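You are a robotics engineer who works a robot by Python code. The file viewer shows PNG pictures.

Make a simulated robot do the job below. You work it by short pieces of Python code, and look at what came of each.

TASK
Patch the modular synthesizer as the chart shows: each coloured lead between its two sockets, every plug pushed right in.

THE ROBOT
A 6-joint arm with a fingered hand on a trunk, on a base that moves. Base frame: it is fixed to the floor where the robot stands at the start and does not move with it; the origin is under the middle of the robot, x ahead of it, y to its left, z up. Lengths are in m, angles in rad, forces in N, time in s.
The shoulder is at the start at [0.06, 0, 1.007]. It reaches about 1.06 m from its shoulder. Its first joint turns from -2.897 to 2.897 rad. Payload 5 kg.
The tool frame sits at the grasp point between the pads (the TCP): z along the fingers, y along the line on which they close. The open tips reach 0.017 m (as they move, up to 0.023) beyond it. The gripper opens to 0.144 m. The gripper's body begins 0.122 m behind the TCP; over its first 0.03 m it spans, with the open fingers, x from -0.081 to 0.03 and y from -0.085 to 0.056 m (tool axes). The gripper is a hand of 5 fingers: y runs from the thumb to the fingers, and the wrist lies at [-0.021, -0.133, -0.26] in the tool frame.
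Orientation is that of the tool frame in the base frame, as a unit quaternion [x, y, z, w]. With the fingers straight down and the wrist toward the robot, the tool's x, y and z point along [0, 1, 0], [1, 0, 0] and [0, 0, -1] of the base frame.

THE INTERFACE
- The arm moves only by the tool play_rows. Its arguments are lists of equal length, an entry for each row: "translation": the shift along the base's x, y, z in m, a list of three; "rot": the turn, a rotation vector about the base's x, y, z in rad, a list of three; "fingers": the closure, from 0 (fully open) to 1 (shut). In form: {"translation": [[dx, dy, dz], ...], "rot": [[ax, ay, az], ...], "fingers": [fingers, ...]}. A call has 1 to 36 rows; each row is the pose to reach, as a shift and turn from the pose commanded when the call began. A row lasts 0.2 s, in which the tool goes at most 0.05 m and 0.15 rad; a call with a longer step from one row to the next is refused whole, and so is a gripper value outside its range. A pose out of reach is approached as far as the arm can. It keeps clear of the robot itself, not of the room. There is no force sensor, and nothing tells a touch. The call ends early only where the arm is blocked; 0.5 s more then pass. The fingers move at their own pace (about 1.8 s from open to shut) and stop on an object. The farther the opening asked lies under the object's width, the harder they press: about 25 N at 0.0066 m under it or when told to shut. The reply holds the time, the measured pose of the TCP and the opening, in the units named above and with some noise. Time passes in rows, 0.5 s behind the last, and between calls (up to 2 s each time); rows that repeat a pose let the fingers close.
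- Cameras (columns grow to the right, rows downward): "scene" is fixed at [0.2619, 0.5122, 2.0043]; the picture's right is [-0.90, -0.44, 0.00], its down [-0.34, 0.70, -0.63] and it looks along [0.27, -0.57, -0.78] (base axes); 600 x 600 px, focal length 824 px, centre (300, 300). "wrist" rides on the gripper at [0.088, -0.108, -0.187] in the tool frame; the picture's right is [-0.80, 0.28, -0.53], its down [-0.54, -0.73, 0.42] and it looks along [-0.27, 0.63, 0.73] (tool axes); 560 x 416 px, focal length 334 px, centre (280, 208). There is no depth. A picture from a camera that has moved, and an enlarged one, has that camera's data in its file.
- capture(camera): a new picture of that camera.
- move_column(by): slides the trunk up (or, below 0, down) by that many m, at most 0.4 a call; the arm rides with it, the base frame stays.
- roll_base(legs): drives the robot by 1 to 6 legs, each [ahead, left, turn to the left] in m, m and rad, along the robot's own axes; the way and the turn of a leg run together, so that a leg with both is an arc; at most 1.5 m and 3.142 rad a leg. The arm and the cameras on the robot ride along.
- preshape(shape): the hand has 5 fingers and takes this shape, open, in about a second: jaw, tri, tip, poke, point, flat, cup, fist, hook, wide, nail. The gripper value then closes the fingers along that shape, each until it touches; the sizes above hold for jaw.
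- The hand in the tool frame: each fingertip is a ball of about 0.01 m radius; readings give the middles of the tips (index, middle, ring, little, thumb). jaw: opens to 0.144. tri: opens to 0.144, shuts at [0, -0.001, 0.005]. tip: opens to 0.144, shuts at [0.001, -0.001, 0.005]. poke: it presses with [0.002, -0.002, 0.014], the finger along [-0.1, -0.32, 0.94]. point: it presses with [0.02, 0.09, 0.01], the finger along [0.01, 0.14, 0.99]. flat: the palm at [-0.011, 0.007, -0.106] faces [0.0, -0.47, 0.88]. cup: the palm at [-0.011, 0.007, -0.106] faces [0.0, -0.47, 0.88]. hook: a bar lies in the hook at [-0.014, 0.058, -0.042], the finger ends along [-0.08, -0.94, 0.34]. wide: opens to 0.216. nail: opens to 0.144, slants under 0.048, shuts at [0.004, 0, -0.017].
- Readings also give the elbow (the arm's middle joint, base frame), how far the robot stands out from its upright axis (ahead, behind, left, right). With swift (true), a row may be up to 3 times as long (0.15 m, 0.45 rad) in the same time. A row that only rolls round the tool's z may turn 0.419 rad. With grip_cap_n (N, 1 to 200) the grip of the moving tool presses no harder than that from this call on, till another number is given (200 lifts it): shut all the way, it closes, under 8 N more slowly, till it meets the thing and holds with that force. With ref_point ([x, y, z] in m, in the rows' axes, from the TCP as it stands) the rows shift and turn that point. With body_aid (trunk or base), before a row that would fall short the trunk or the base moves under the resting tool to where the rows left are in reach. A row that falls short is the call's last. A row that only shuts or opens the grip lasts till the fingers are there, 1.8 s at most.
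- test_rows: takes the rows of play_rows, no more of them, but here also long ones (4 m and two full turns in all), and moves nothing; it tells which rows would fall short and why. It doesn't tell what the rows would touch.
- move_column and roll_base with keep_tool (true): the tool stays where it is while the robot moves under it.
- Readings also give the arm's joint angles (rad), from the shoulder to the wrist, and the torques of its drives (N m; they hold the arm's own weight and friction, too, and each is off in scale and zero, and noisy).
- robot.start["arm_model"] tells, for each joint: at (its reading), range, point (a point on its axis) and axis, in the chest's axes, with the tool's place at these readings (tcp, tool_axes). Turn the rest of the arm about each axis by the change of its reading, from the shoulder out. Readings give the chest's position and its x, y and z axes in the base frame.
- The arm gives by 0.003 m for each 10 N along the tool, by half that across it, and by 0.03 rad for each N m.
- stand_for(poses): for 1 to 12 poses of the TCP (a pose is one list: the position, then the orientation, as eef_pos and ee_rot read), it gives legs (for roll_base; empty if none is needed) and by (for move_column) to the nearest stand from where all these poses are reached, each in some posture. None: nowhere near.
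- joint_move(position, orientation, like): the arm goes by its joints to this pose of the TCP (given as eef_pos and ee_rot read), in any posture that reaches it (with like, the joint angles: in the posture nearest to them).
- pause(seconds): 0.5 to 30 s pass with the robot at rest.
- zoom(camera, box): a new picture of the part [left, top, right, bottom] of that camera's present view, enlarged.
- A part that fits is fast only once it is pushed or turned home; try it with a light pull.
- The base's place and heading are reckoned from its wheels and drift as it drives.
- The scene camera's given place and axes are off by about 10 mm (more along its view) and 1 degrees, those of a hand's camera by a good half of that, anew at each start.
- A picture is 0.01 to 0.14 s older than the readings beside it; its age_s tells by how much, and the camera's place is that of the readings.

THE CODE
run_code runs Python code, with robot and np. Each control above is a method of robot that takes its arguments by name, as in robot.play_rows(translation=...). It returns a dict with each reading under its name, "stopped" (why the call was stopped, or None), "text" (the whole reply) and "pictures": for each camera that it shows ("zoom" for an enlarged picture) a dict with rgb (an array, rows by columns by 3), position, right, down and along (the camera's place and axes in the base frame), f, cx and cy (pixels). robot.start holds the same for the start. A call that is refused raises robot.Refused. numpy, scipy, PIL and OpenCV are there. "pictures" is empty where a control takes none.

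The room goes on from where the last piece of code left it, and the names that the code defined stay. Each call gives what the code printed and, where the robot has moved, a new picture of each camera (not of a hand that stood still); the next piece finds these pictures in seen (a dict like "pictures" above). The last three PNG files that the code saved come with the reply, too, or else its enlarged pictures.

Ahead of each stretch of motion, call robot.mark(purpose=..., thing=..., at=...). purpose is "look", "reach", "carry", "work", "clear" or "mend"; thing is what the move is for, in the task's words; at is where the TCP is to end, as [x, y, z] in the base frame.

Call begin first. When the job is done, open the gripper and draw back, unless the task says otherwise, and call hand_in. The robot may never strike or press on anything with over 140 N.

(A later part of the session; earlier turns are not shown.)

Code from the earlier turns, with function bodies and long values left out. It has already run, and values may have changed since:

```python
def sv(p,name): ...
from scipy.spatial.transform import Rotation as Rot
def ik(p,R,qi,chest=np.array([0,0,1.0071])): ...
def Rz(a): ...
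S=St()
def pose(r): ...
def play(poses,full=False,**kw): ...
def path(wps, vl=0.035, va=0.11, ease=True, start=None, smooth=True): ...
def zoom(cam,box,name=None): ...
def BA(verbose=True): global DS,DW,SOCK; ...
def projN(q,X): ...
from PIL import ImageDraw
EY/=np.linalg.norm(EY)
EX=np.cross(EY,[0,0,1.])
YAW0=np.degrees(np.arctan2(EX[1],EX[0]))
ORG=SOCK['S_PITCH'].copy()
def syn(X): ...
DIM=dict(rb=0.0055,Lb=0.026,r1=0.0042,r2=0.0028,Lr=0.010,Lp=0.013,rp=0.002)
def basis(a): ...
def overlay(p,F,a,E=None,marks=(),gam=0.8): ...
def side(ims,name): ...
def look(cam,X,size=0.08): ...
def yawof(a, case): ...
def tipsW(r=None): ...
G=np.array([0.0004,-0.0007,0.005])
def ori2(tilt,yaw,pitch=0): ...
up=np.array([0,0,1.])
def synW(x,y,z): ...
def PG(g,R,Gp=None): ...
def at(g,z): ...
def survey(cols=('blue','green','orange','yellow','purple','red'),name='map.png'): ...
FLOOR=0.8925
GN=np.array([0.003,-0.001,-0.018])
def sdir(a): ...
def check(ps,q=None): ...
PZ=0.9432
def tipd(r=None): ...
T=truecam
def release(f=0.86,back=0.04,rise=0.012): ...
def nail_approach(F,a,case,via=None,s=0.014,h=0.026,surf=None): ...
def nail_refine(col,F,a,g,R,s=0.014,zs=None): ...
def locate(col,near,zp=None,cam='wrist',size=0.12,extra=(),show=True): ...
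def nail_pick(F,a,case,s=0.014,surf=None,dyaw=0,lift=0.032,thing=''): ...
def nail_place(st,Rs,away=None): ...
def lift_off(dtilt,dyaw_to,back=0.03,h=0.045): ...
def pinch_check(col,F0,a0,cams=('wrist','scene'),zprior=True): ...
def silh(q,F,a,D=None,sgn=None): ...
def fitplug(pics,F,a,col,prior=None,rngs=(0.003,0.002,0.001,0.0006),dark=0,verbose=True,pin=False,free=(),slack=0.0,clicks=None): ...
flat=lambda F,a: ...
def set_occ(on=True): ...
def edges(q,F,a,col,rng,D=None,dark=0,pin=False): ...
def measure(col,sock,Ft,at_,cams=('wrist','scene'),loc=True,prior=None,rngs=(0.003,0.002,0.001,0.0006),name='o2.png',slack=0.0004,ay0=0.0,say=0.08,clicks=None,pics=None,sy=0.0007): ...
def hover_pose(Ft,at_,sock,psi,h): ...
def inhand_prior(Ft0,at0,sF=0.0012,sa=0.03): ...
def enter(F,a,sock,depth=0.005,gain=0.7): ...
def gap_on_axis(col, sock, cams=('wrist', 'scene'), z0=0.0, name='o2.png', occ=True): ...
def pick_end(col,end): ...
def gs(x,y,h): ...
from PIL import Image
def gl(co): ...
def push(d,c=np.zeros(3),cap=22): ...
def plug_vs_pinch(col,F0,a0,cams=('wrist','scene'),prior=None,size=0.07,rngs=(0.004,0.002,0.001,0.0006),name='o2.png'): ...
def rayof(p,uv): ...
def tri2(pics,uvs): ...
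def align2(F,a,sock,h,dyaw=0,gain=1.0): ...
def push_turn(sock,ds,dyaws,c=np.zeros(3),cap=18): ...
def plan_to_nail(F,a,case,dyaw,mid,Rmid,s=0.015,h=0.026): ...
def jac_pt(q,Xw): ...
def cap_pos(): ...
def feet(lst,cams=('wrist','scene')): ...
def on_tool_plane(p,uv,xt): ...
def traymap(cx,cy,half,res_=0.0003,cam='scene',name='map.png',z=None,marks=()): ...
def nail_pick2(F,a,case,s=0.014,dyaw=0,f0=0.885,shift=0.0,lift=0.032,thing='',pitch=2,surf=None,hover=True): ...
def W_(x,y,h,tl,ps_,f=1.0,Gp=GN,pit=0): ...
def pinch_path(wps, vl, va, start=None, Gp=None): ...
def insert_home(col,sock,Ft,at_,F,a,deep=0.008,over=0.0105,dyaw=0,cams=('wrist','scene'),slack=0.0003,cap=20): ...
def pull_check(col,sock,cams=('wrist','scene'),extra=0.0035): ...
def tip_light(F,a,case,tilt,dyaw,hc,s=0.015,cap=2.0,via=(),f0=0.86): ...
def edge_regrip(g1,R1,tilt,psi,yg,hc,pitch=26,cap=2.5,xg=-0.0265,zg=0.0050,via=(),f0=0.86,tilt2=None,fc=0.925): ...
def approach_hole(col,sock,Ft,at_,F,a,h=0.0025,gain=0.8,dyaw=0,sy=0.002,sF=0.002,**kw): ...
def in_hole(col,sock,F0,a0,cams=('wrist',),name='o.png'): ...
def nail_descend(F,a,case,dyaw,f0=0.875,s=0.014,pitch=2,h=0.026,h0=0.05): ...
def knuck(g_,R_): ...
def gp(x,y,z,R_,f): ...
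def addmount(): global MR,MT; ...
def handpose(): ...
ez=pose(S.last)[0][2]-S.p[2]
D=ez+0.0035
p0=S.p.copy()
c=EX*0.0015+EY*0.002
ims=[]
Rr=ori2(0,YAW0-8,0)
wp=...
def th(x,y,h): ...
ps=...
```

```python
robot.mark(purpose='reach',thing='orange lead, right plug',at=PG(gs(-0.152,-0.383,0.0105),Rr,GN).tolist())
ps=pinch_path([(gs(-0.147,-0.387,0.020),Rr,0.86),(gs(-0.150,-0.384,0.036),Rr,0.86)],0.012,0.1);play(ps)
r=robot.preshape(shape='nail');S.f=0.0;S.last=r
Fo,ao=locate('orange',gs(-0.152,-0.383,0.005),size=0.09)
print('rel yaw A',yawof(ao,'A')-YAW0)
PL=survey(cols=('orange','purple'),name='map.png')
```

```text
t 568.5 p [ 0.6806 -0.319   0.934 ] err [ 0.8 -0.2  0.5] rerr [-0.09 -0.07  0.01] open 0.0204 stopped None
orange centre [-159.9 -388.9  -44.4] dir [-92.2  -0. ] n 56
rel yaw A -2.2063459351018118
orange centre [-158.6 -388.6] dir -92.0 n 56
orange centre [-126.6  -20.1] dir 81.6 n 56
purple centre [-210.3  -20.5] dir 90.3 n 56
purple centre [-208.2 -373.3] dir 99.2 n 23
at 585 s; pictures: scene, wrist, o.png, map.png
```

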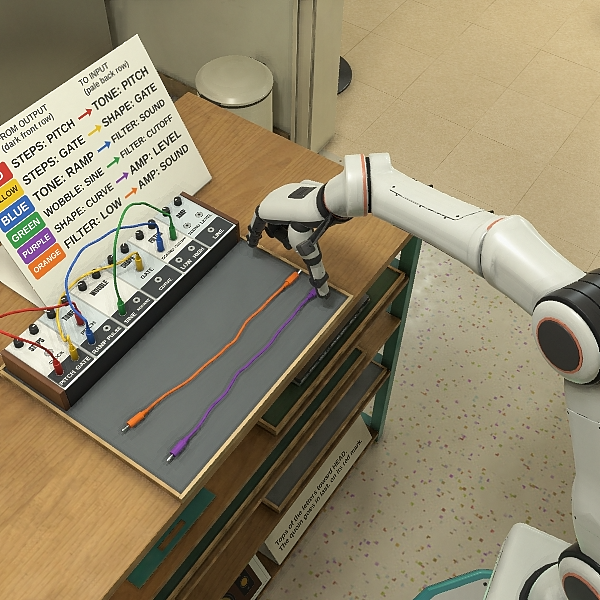

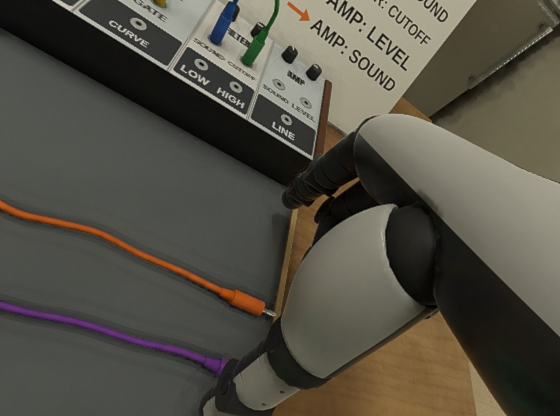

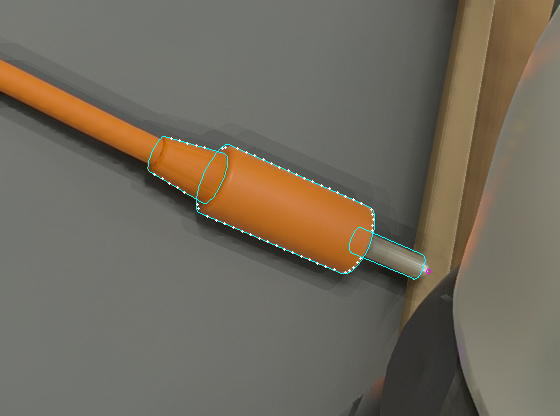

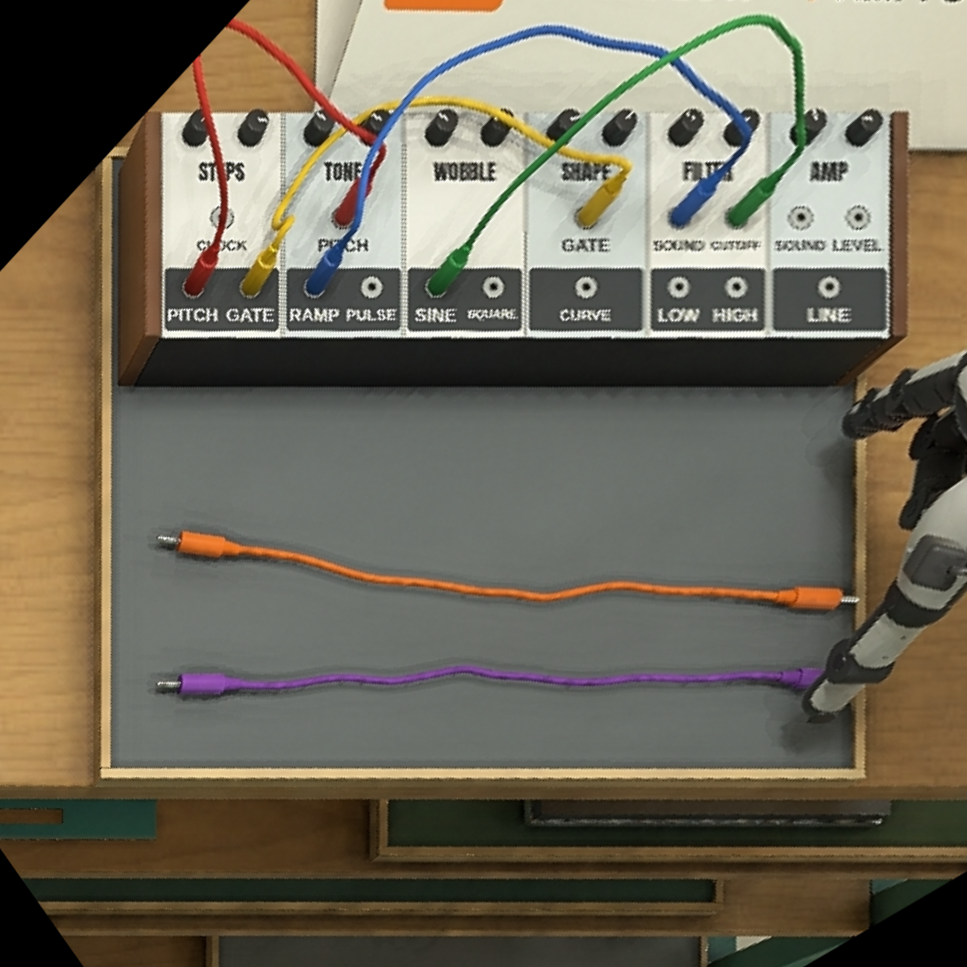

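```python
nail_descend(Fo,ao,'A',-2,s=0.0145,f0=0.88)
Fo,ao=locate('orange',Fo-ao*0.013,size=0.08,show=False)
ok=tipd()<0.05 and nail_pick2(Fo,ao,'A',s=0.0145,dyaw=-2,f0=0.88,shift=0.002,pitch=1,thing='orange lead, right plug',hover=False)
if ok:
    st=at(synW(-0.004,-0.376,0),PZ);Rs=ori2(4,YAW0+12,0)
    robot.mark(purpose='carry',thing='orange lead, right plug: to the panel for a pin-down grip',at=PG(st+up*0.0124,Rs,GN).tolist())
    ps=pinch_path([(synW(-0.125,-0.398,0.012),ori2(0,YAW0-2,1),1),(synW(-0.055,-0.396,0.038),ori2(3,YAW0+6),1),(st+up*0.026-EY*0.008,Rs,1)],0.018,0.11,Gp=GN);check(ps)
    play(ps,True);print(tipd())
    PL=survey(cols=('orange','purple'))
```

```text
rows 11 ikerr 0.0 max step [0.01 0.01 0.   0.01 0.03 0.02 0.04] min|q6| 0.57 end [ 0.59  0.43  0.    1.63  0.36  0.57 -0.9 ]
t 589.4 p [ 0.6706 -0.3231  0.9004] err [ 0.6  0.3 -0.1] rerr [ 0.08  0.2  -0.19] open 0.0196 stopped None
 q [0.588, 0.422, 0.0, 1.635, 0.351, 0.569, -0.883] tq [1.03, -26.13, 1.24, -17.89, 0.43, -1.42, 0.24] chest [0.0016, -0.0002, 1.0064] 
 tips [[0.0046, 0.0192, -0.0158], [-0.0125, -0.0051, -0.0675], [-0.0367, -0.0099, -0.0788], [-0.0516, -0.0105, -0.0877], [0.0031, -0.0227, -0.0178]]
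0.04197451607821107
orange centre [-159.3 -388.9  -44.3] dir [-92.2   0.1] n 41
rows 4 ikerr 0.0 max step [0.   0.03 0.   0.02 0.01 0.01 0.01] min|q6| 0.56 end [ 0.59  0.46  0.    1.62  0.35  0.56 -0.88]
t 590.4 p [ 0.6731 -0.3235  0.8887] err [0.9 0.4 3.7] rerr [ 0.2   0.08 -0.08] open 0.0163 stopped None
[array([-136.1, -387. ,  -37.3]), array([-175.4, -384.4,  -35.6])]
t 592.2 p [ 0.6729 -0.323   0.8884] err [0.7 0.9 3.4] rerr [ 0.04  0.1  -0.08] open 0.0039 stopped None
t 593.7 p [ 0.6731 -0.3229  0.9159] err [ 0.9  1.  -1.1] rerr [-0.05  0.03 -0.09] open 0.0037 stopped None
 q [0.586, 0.419, 0.0, 1.595, 0.283, 0.625, -0.838] tq [1.31, -26.22, 1.39, -18.5, 0.54, -1.41, 0.13] chest [0.0016, -0.0002, 1.0064] 
 tips [[0.0045, 0.0111, -0.0163], [-0.0118, -0.0036, -0.0807], [-0.0348, -0.0063, -0.0909], [-0.0522, -0.0092, -0.0975], [0.0025, -0.0141, -0.0178]]
tips 0.025323704310388714
rows 12 ikerr 0.0 max step [0.01 0.07 0.   0.12 0.03 0.06 0.03] min|q6| 0.62 end [ 0.51  0.98  0.    0.59  0.02  1.18 -1.02]
t 596.6 p [ 0.8275 -0.3423  0.9504] err [ 2.6  1.4 -1.1] rerr [-0.04 -0.35  0.18] open 0.0037 stopped None
 q [0.511, 0.963, 0.0, 0.618, 0.026, 1.162, -1.023] tq [0.85, -36.18, 1.47, -18.47, 0.79, -1.37, 0.29] chest [0.0023, -0.0011, 1.0081] 
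 tips [[0.0045, 0.0111, -0.0163], [-0.0118, -0.0036, -0.0807], [-0.0348, -0.0063, -0.0909], [-0.0522, -0.0092, -0.0975], [0.0025, -0.0141, -0.0178]]
0.025323704310388714
orange centre [-292.6  -88.7] dir 31.9 n 14
orange centre [-126.5  -45.9] dir 103.8 n 56
orange centre [  31.2 -416.7] dir 119.3 n 26
purple centre [-209.5  -20.6] dir 89.8 n 56
purple centre [-206.5 -391. ] dir -94.3 n 56
at 597 s; pictures: scene, wrist, o.png, map.png
```

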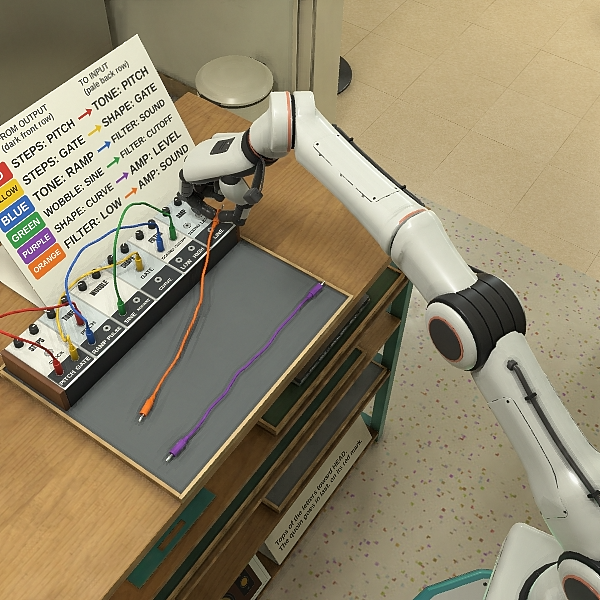

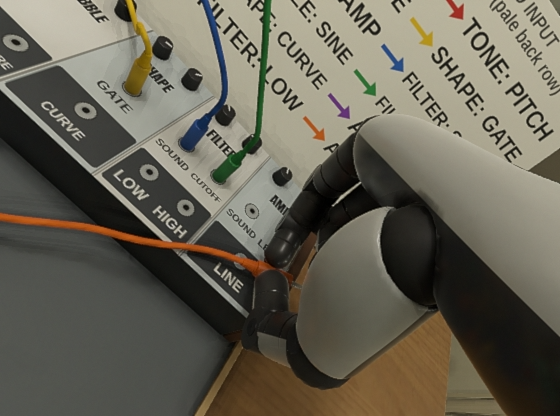

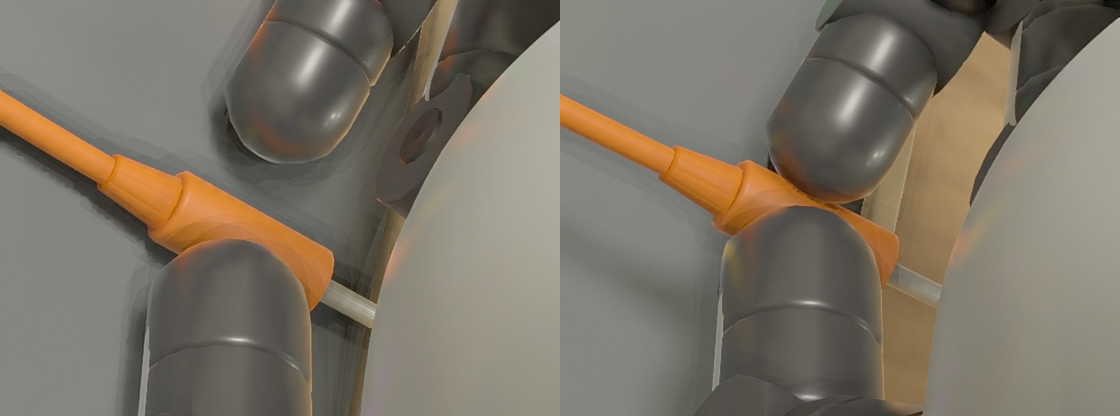

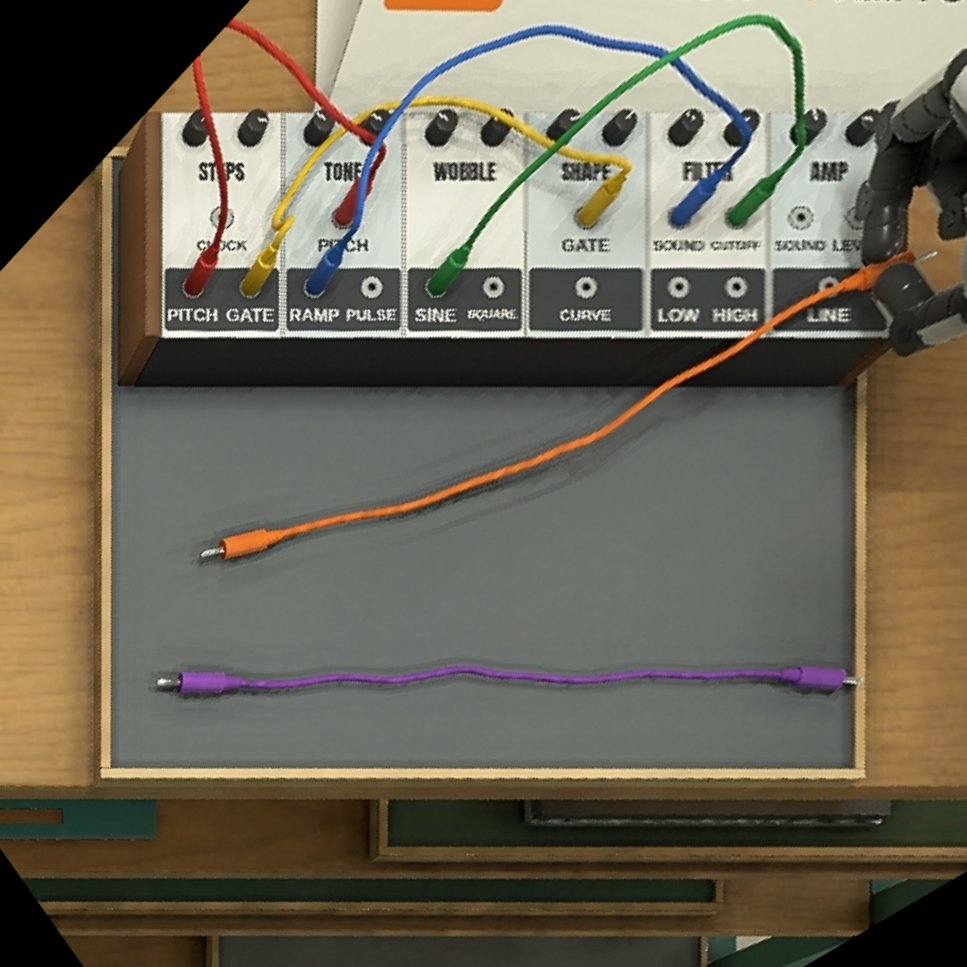

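```python
st=at(synW(-0.0055,-0.375,0),PZ)
ps=path([(PG(st+up*0.0124,Rs,GN),Rs,1.0)],vl=0.008);ps+=[(ps[-1][0],Rs,0.85)]
play(ps,True)
Fo,ao=locate('orange',st,zp=ORG[2]+0.0058,size=0.08)
print('rel yaw A',yawof(ao,'A')-YAW0,[(syn(t_)*1000).round(1) for t_ in tipsW()])
if syn(Fo-ao*0.013)[0]>-0.016:
    lift_off(16,YAW0+14,back=0.04)
    r=robot.preshape(shape='tip');S.f=0.0;S.last=r
    Fo,ao=locate('orange',Fo-ao*0.013,zp=ORG[2]+0.0058,size=0.1)
    print('rel yaw A',yawof(ao,'A')-YAW0)
```

```text
t 599.3 p [ 0.8254 -0.3346  0.9373] err [ 0.6 -0.1 -0.6] rerr [-0.04 -0.36  0.02] open 0.0232 stopped None
 q [0.503, 0.923, 0.0, 0.719, 0.061, 1.086, -1.016] tq [1.03, -35.83, 1.37, -18.47, 0.68, -1.26, 0.2] chest [0.0023, -0.0011, 1.0081] 
 tips [[0.0039, 0.0227, -0.0165], [-0.0132, -0.0061, -0.068], [-0.0352, -0.0095, -0.0795], [-0.0518, -0.0115, -0.0892], [0.0022, -0.0226, -0.0175]]
orange centre [ -11.8 -377.5    5.8] dir [-69.5   0. ] n 25
rel yaw A 20.45983488087897 [array([  18. , -369.3,   11.5]), array([ -25.9, -380.3,   12.3])]
rows 6 ikerr 0.0 max step [0.02 0.09 0.   0.14 0.02 0.1  0.01] min|q6| 0.86 end [ 0.46  0.65  0.    1.08 -0.02  0.86 -0.98]
t 601.1 p [ 0.7862 -0.3276  0.9827] err [ 1.   1.1 -0.2] rerr [ 0.22 -0.05 -0.23] open 0.0237 stopped None
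orange centre [   3.4 -374.7    5.5] dir [-55.   -0.3] n 56
rel yaw A 34.984735479823826
at 605 s; pictures: scene, wrist, o.png
```

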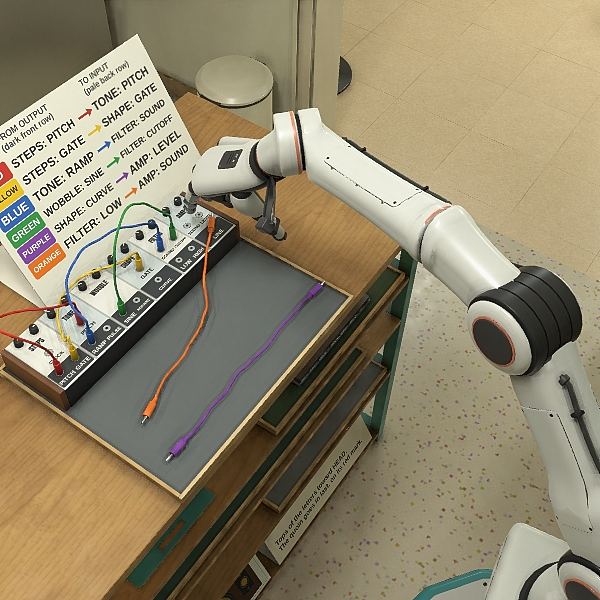

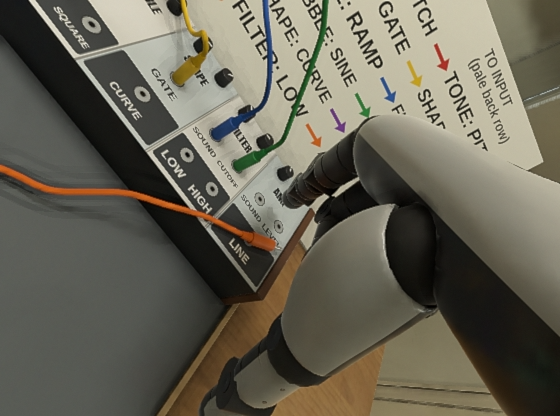

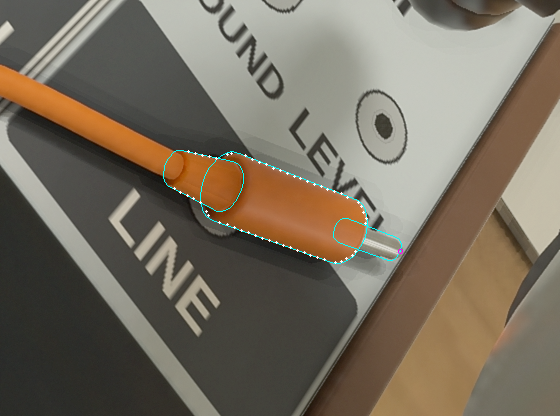

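```python
g,R=tip_light(Fo,ao,'A',32,-10,0.0115,s=0.0140)
F2,a2=locate('orange',g,zp=ORG[2]+0.0058,size=0.07)
print([(syn(t)*1000).round(1) for t in tipsW()],(syn(F2-a2*0.014)*1000).round(1),(syn(g)*1000).round(1),tipd())
sv(zoom('scene',[130,150,280,300]),'s.png')
```

```text
rows 9 ikerr 0.0 max step [0.01 0.02 0.   0.04 0.02 0.07 0.04] min|q6| 0.55 end [ 0.4   0.65  0.    1.17  0.02  0.55 -1.12]
t 608.1 p [ 0.8314 -0.3272  0.9718] err [-0.4  0.9 -1.4] rerr [0.09 0.08 0.  ] open 0.0267 stopped None
 q [0.398, 0.649, 0.0, 1.173, 0.017, 0.545, -1.115] tq [1.27, -32.58, 1.38, -19.47, 0.23, -2.3, 0.27] chest [0.0022, -0.0008, 1.0081] 
 tips [[0.001, 0.0168, 0.0052], [-0.0118, -0.0052, -0.0682], [-0.0358, -0.01, -0.0801], [-0.0509, -0.0124, -0.0877], [0.0001, -0.027, 0.0046]]
orange centre [   4.4 -375.     5.4] dir [-55.   -0.4] n 55
[array([  18. , -365.3,   25.3]), array([ -21.5, -384.2,   24.8])] [   3.8 -374.2    5.4] [   2.8 -373.8   12.6] 0.043813354128621564
at 608 s; pictures: scene, wrist, o.png, s.png
```

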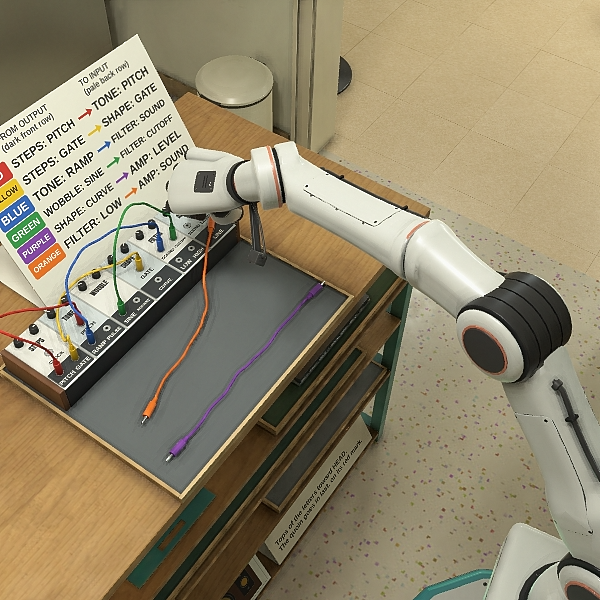

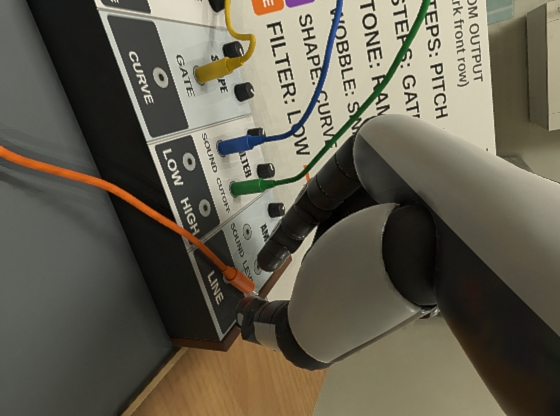

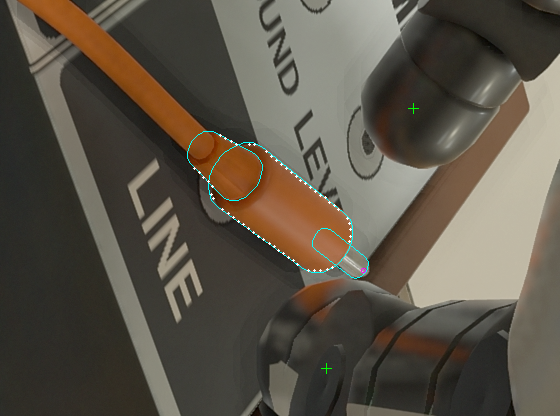

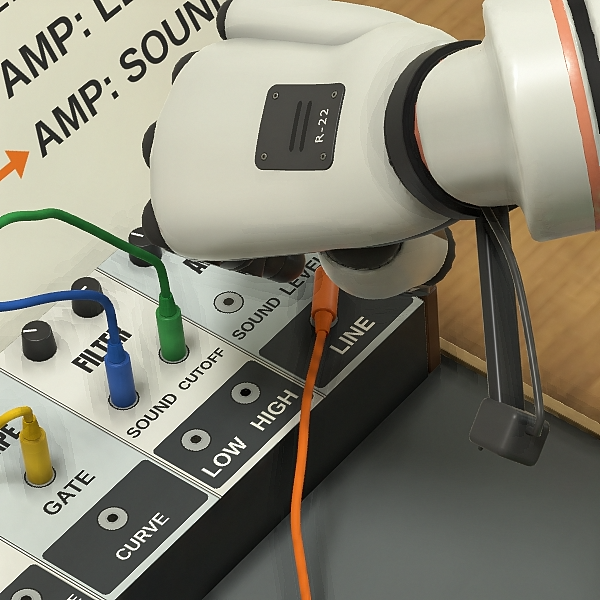

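```python
g3,R3=edge_regrip(g+EX*0.001,R,56,11,-0.371,0.0113,via=[(-0.011,-0.373,37,19)])
sv(zoom('wrist',[200,210,330,340]),'w.png')
```

```text
t 610.8 p [ 0.8349 -0.3262  0.959 ] err [ 2.1  2.  -0.2] rerr [-0.01  0.01  0.11] open 0.0016 stopped None
light 0.024821563206212458
rows 15 ikerr 0.0 max step [0.04 0.03 0.   0.06 0.4  0.08 0.39] min|q6| 0.36 end [ 0.23  0.57  0.    1.73 -2.63  0.83  1.55]
t 613.0 p [ 0.8086 -0.3194  0.9592] err [2.5 0.4 1.5] rerr [0.11 0.03 0.23] open 0.0055 stopped None
at edge 0.025499215674212414
t 615.6 p [ 0.8019 -0.318   0.9516] err [-0.5  1.5  0.3] rerr [-0.13 -0.01  0.19] open 0.0094 stopped None
 q [0.227, 0.567, 0.0, 1.738, -2.639, 0.84, 1.552] tq [1.28, -28.24, 1.38, -16.71, -0.71, 2.72, 0.32] chest [0.0012, 0.0003, 1.0079] 
 tips [[0.0003, 0.0149, 0.0065], [-0.012, -0.0052, -0.0672], [-0.0349, -0.0093, -0.0792], [-0.0518, -0.0129, -0.0873], [0.0003, -0.0165, 0.0042]]
tips [array([ -12.9, -368.1,   12.5]), array([ -41.5, -371.8,   -0.1])] 0.03148412298286233 cam h over tray 40
at 616 s; pictures: scene, wrist, o.png, w.png
```

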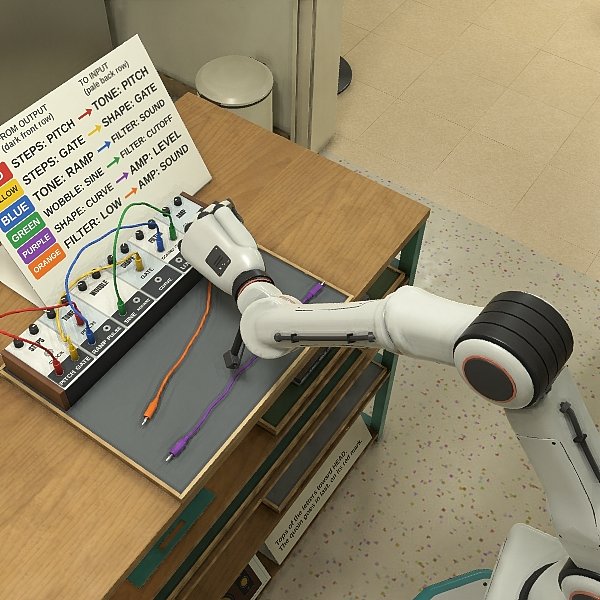

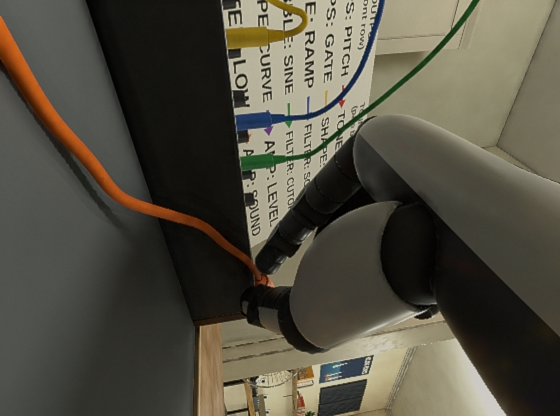

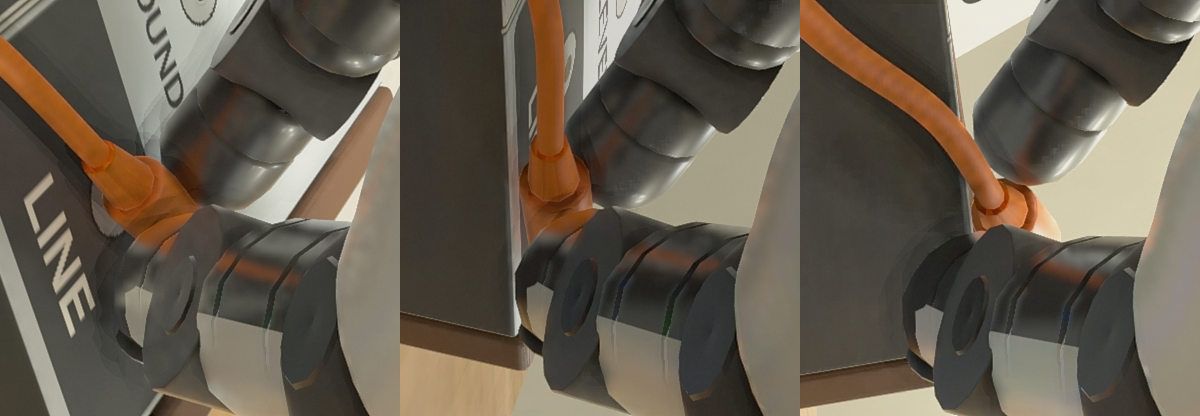

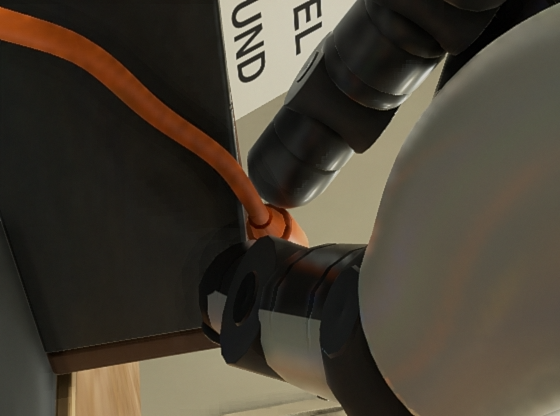

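```python
p=zoom('wrist',[246,258,286,298]);I=overlay(p,None,None,None,[],gam=0.6).resize((1120,832),Image.LANCZOS);I.save('a.png')
print(DIM,p['f'],p['cx'],p['cy'])
sv(zoom('scene',[170,200,260,290]),'s.png')
```

```text
{'rb': 0.00548, 'Lb': 0.026, 'r1': 0.00397, 'r2': 0.00279, 'Lr': 0.01, 'Lp': 0.014, 'rp': 0.002, 'bv': 0.0006} 3473.1 425.6 -520.0
at 616 s; pictures: a.png, s.png
```

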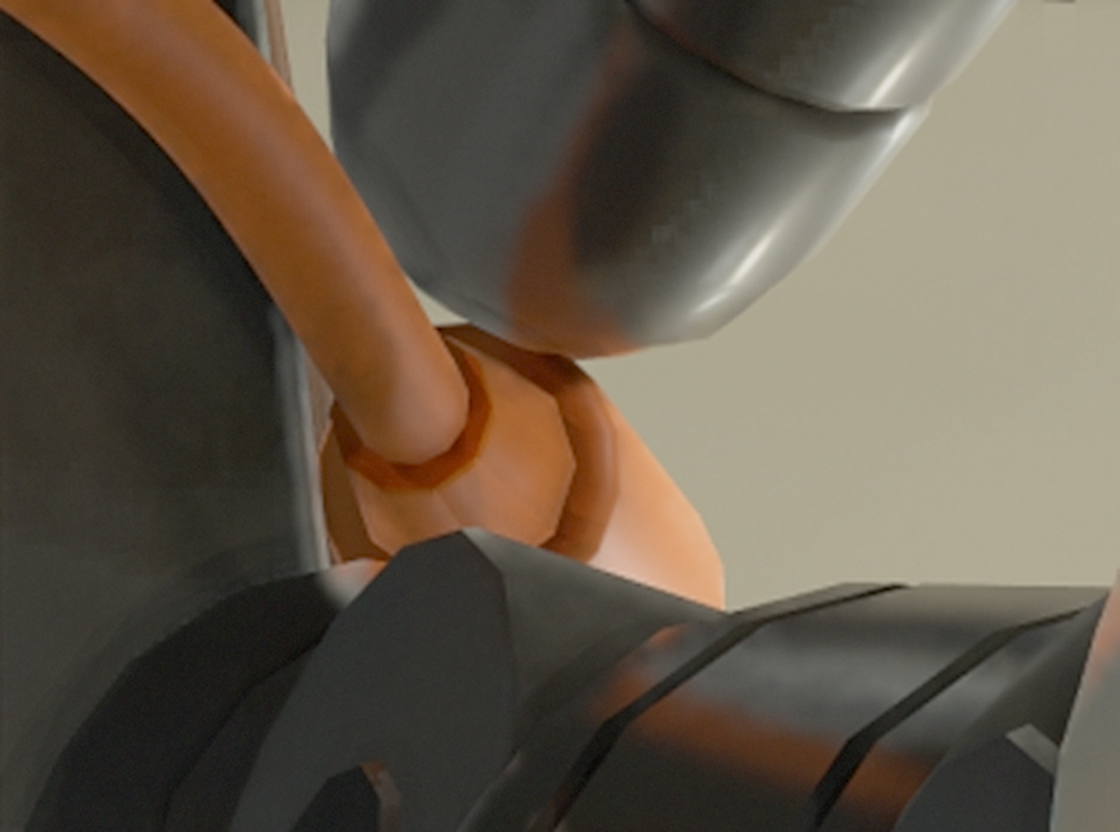

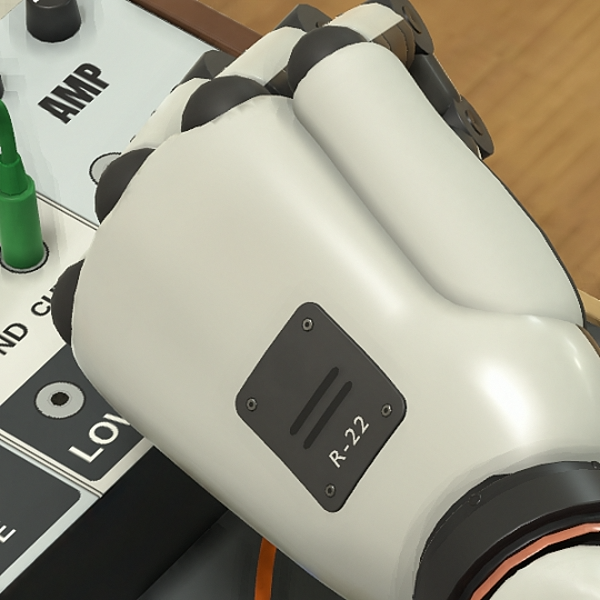

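```python
q=T(p);Rc=np.c_[q['right'],q['down'],q['along']]
def ray(u,v): return Rc@np.array([(u-q['cx'])/q['f'],(v-q['cy'])/q['f'],1.0])
Pn,Rn=handpose();m=Pn+Rn@G
print('cam',(syn(q['position'])*1000).round(1),'pinch',(syn(m)*1000).round(1),'depth',(m-q['position'])@q['along'],projN(q,m)*2,[projN(q,t)*2 for t in tipsW()])
ims=[]
for dep in (0.228,0.240,0.252):
    B=q['position']+ray(235,236)*dep
    Tn=q['position']+ray(206,206)*(dep-0.0095)
    aa=B-Tn;aa/=np.linalg.norm(aa);Fx=B+aa*0.026
    print(dep,'rear',(syn(B)*1000).round(1),'front',(syn(Fx)*1000).round(1),'dir',sdir(aa),'pinch from front',round((Fx-m)@aa*1000,1))
    I=overlay(p,Fx,aa,None,[m],gam=0.6);d=ImageDraw.Draw(I);u,w=basis(aa);tt=np.linspace(0,2*np.pi,60);C=np.cos(tt)[:,None]*u+np.sin(tt)[:,None]*w
    for c0,r0 in ((B,DIM['rb']),(B,DIM['r1']),(B-aa*0.01,DIM['r2'])): d.line([tuple(x) for x in projN(q,c0+C*r0)-0.5],fill=(255,255,0))
    ims.append(I.crop((100,100,420,400)).resize((480,450),Image.LANCZOS))
side(ims,'a.png')
```

```text
cam [-183.4 -183.2   -4.3] pinch [ -27.1 -370.1    5.4] depth 0.2382601770730337 [499.4337 428.4475] [array([641.0368,  55.0544]), array([393.9268, 826.3817])]
0.228 rear [ -34.6 -363.1    3.9] front [ -22.7 -385.7    8.6] dir [-62.3  10.6] pinch from front 16.3
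0.24 rear [ -26.7 -372.6    4.3] front [ -15.1 -395.3    9.2] dir [-62.9  11. ] pinch from front 28.2
0.252 rear [ -18.9 -382.1    4.7] front [  -7.5 -404.9    9.8] dir [-63.5  11.4] pinch from front 40.0
at 616 s; pictures: a.png
```

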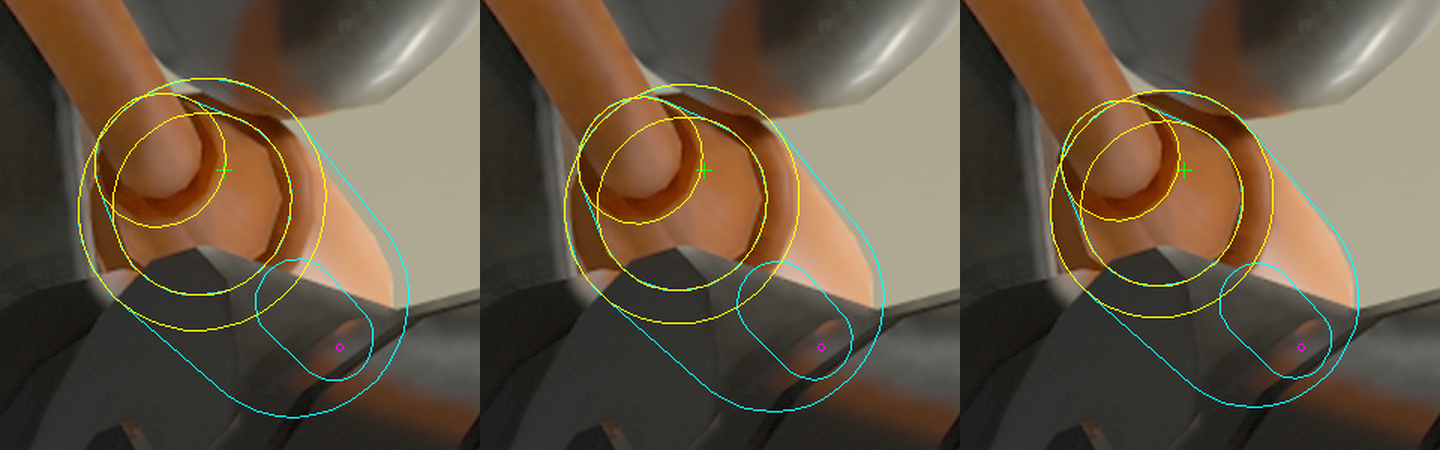

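```python
X=synW(-0.028,0.02,0.0)
pz_=look('scene',X,0.06)
mk=[synW(-0.028,yy,zz) for yy in (0.0185,0.0275) for zz in (0,0.004,0.008)]
I=overlay(pz_,None,None,None,mk,gam=0.6)
X=synW(0.09,-0.405,0.0)
I2=overlay(look('scene',X,0.06),None,None,None,[synW(0.1,yy,zz) for yy in (-0.401,-0.410) for zz in (0,0.004,0.008)],gam=0.6)
side([I,I2],'a.png')
```

```text
at 616 s; pictures: a.png
```

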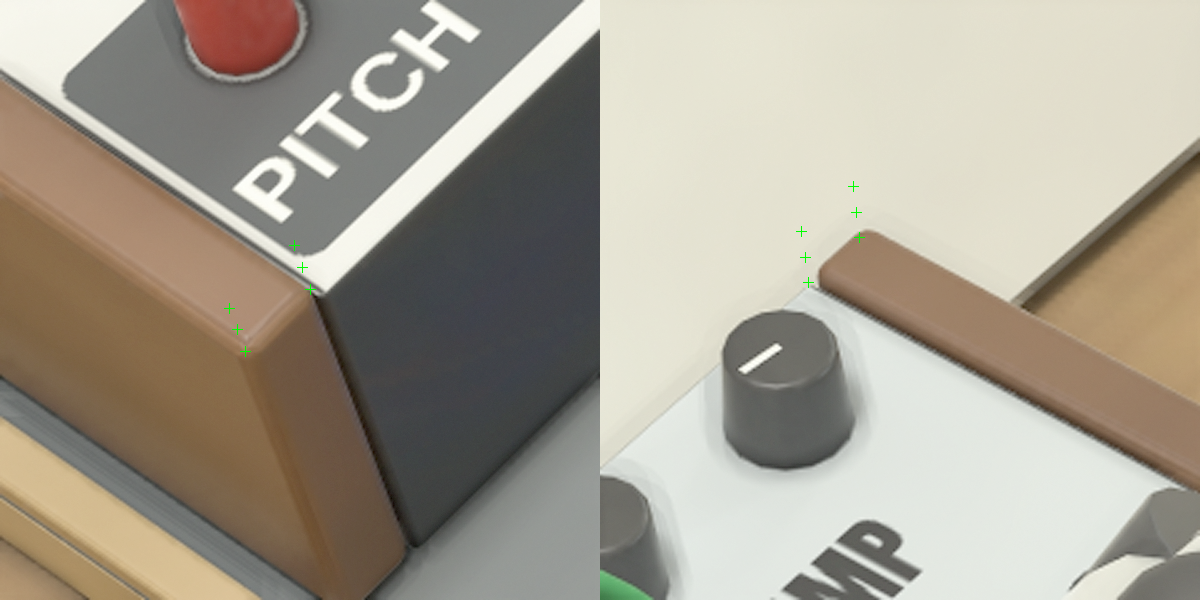

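```python
R4=ori2(56,YAW0+23,26);yv=R4[:,1]
def ip(x,y,z,h,f,R_=None):
    R_=R4 if R_ is None else R_
    return (at(synW(x,y,0),ORG[2]+z)-R_[:,1]*h,R_,f)
robot.mark(purpose='mend',thing='orange plug: centre it between the tips at the panel edge',at=PG(ip(-0.0126,-0.3935,0.0125,0.016,1)[0],R4).tolist())
ps=[(S.p,S.R,0.80)]
ps+=pinch_path([ip(0.001,-0.372,0.016,0.026,0.80,ori2(56,YAW0+17,26)),ip(0.003,-0.384,0.0145,0.026,0.80),ip(0.002,-0.388,0.013,0.026,0.80)],0.007,0.06,start=ps[-1]);check(ps)
play(ps,True)
print([(syn(t)*1000).round(1) for t in tipsW()],tipd())
p=zoom('wrist',[230,245,300,315]);overlay(p,None,None,None,[],gam=0.6).resize((1120,832),Image.LANCZOS).save('a.png')
```

```text
rows 8 ikerr 0.0285 max step [0.03 0.01 0.   0.02 0.12 0.05 0.1 ] min|q6| 0.65 end [ 0.32  0.56  0.    1.71 -2.86  0.65  1.77]
t 617.5 p [ 0.807  -0.3295  0.9498] err [ 2.3 17.1  3. ] rerr [ 0.05  0.54 -5.48] open 0.0275 stopped None
 q [0.291, 0.553, 0.0, 1.758, -2.857, 0.75, 1.74] tq [1.49, -27.79, 1.36, -16.9, -0.44, 3.11, 0.38] chest [0.0012, 0.0002, 1.0079] 
 tips [[0.0002, 0.0255, 0.0064], [-0.012, -0.0052, -0.0672], [-0.0349, -0.0093, -0.0792], [-0.0518, -0.0129, -0.0873], [-0.0001, -0.0261, 0.0053]]
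[array([   3.1, -374.1,   15.3]), array([ -41.9, -387.5,   -6.2])] 0.05161259536198504
at 618 s; pictures: scene, wrist, a.png
```

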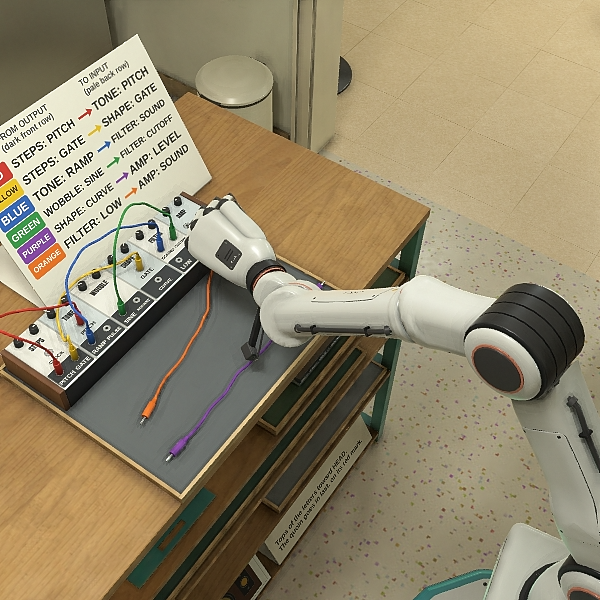

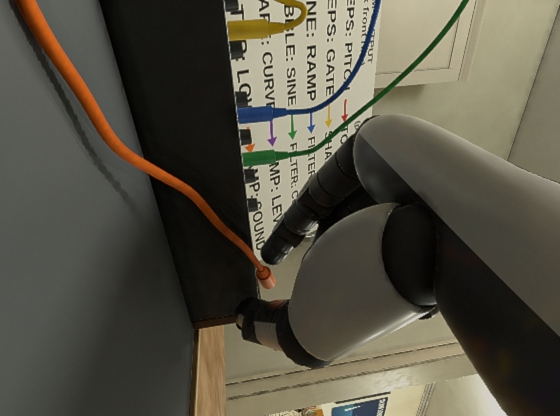

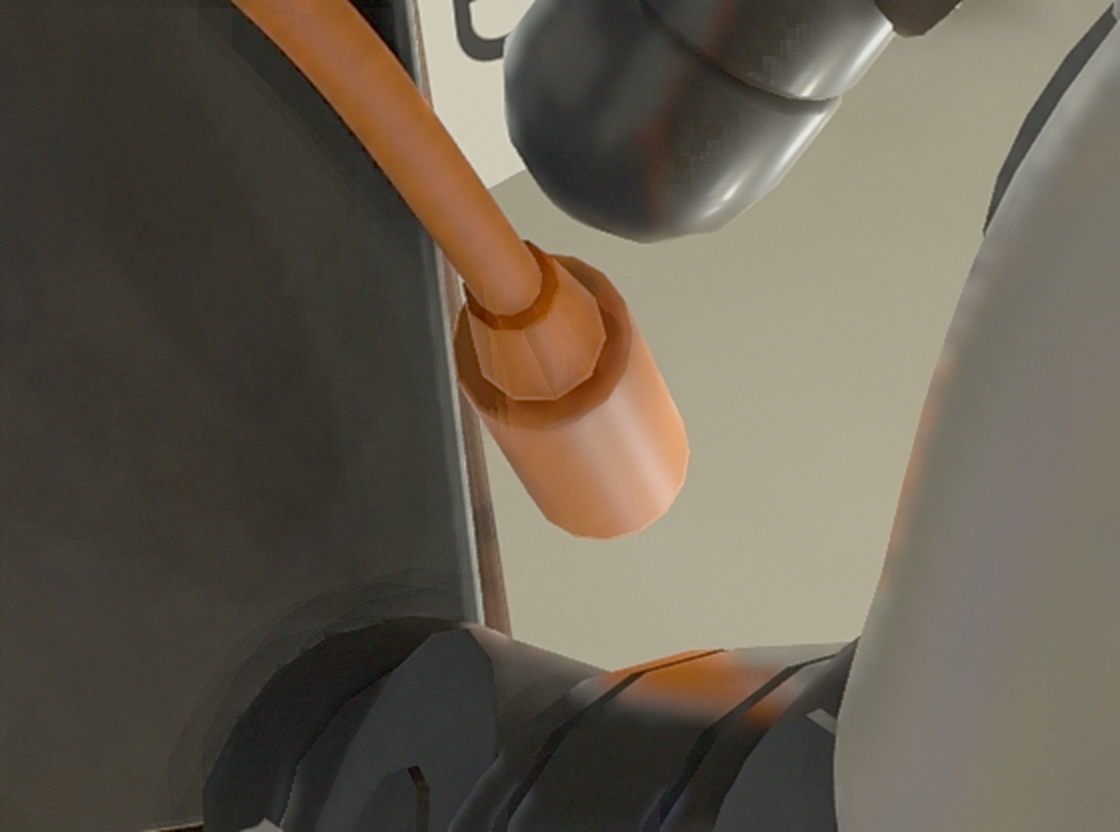

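```python
set_occ(False)
pp=zoom('wrist',[245,255,290,300])
for dep in (0.240,0.252,0.262):
    q=T(pp);Rc=np.c_[q['right'],q['down'],q['along']]
    q0_=T(p);Rc0=np.c_[q0_['right'],q0_['down'],q0_['along']]
    B=q0_['position']+Rc0@np.array([(271-q0_['cx'])/q0_['f'],(170-q0_['cy'])/q0_['f'],1.0])*dep
    aa=Rz(YAW0-63)@np.array([np.cos(0.17),0,np.sin(0.17)])
    F,a_,E=fitplug([pp],B+aa*0.026,aa,'orange',rngs=(0.002,0.001,0.0006,0.0004))
    print(dep,'rear',(syn(F-a_*0.026)*1000).round(1),'front',(syn(F)*1000).round(1),sdir(a_))
overlay(pp,F,a_,E[0],gam=0.6).resize((1120,832),Image.LANCZOS).save('a.png')
```

```text
orange F [ 0.8198 -0.3525  0.9505] a [ 0.3602 -0.921   0.1482] n [42] mad 0.18 sd mm [1.01 1.43 0.14] deg [0.8 0.3] {} 
0.24 rear [ -18.7 -375.1    4.5] front [  -6.  -397.4    8.4] [-60.3   8.5]
orange F [ 0.8198 -0.3525  0.9505] a [ 0.3602 -0.921   0.1482] n [42] mad 0.17 sd mm [1.01 1.43 0.14] deg [0.8 0.3] {} 
0.252 rear [ -18.7 -375.1    4.5] front [  -6.  -397.4    8.4] [-60.3   8.5]
orange F [ 0.8198 -0.3525  0.9505] a [ 0.3601 -0.9211  0.1482] n [42] mad 0.17 sd mm [1.01 1.43 0.14] deg [0.8 0.3] {} 
0.262 rear [ -18.7 -375.1    4.5] front [  -5.9 -397.5    8.4] [-60.3   8.5]
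at 619 s; pictures: a.png
```

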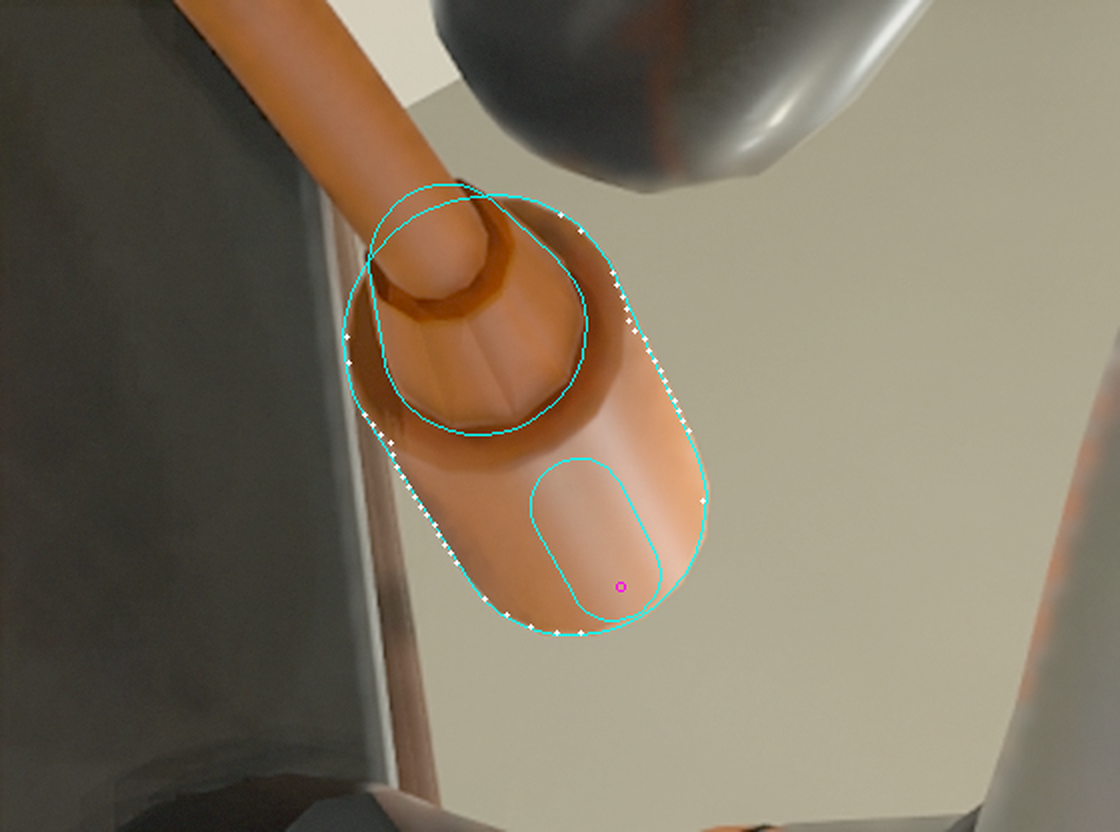

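```python
qn=np.array(S.last['joint angles'])
for tl in (50,56,60):
  for pt in (22,26):
    print(tl,pt,[ (ps_,float(round(ik(PG(at(synW(-0.026,-0.39,0),PZ+0.005),ori2(tl,YAW0+ps_,pt)),ori2(tl,YAW0+ps_,pt),qn)[0][4],2))) for ps_ in (8,11,14,17,20)])
Pn,Rn=pose(S.last)
print(np.degrees(Rot.from_matrix(Rn@ori2(56,YAW0+17,26).T).as_rotvec()))
print((ps[4][0]-Pn)*1000,np.degrees(Rot.from_matrix(ps[4][1]@Rn.T).as_rotvec()))
r=robot.test_rows(translation=[[0,0,0]],rot=[[0,0,0]],fingers=[0.8]);print(r['text'])
```

```text
50 22 [(8, -2.43), (11, -2.55), (14, -2.68), (17, -2.83), (20, -2.86)]
50 26 [(8, -2.57), (11, -2.69), (14, -2.82), (17, -2.86), (20, -2.86)]
56 22 [(8, -2.46), (11, -2.55), (14, -2.66), (17, -2.78), (20, -2.86)]
56 26 [(8, -2.57), (11, -2.66), (14, -2.77), (17, -2.86), (20, -2.86)]
60 22 [(8, -2.48), (11, -2.57), (14, -2.67), (17, -2.77), (20, -2.86)]
60 26 [(8, -2.57), (11, -2.66), (14, -2.76), (17, -2.86), (20, -2.86)]
[0.0785 0.5353 0.5236]
[-0.7509 -4.7833 -0.5155] [-0.0662 -0.537   2.1041]
every row is in reach
fingertips at the last pose, as now bent (base frame): [[0.832, -0.33, 0.958], [0.775, -0.284, 0.99], [0.76, -0.29, 1.011], [0.75, -0.293, 1.028], [0.786, -0.336, 0.936]]
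at 619 s; pictures: scene, wrist
```

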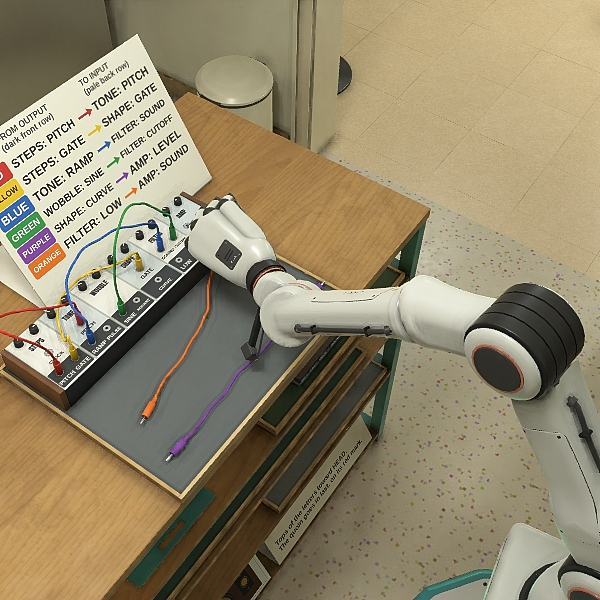

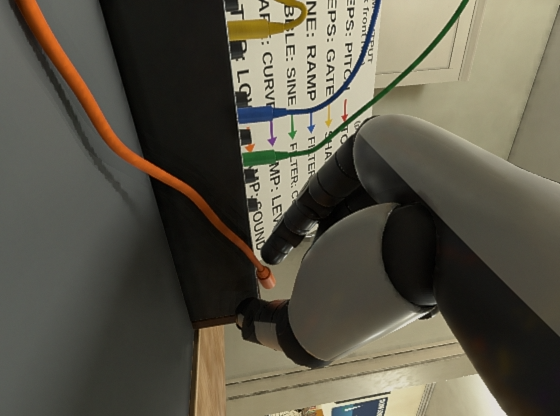

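```python
tp=np.array([[0.832,-0.33,0.958],[0.775,-0.284,0.99],[0.76,-0.29,1.011],[0.75,-0.293,1.028],[0.786,-0.336,0.936]]);ft=np.array(S.last['fingertips'])
print('vs measured',((tp-(Pn+ft@Rn.T))*1000).round(1).tolist())
print('vs row5',((tp-(ps[4][0]+ft@ps[4][1].T))*1000).round(1).tolist())
print('vs row4',((tp-(ps[3][0]+ft@ps[3][1].T))*1000).round(1).tolist())
```

```text
vs measured [[-0.1, 0.7, 0.6], [0.6, 1.2, -0.6], [-0.3, 0.5, -1.0], [0.4, 2.0, 0.8], [0.3, 1.4, 0.0]]
vs row5 [[0.6, 4.6, 0.9], [3.3, 7.2, 0.3], [2.4, 6.9, -0.0], [3.1, 8.8, 1.9], [0.6, 7.0, 0.7]]
vs row4 [[1.0, -0.2, 0.4], [1.7, -0.1, -0.2], [1.1, -1.0, -0.5], [1.9, 0.5, 1.4], [1.3, 0.2, 0.2]]
at 619 s; pictures: none, as the robot has not moved
```

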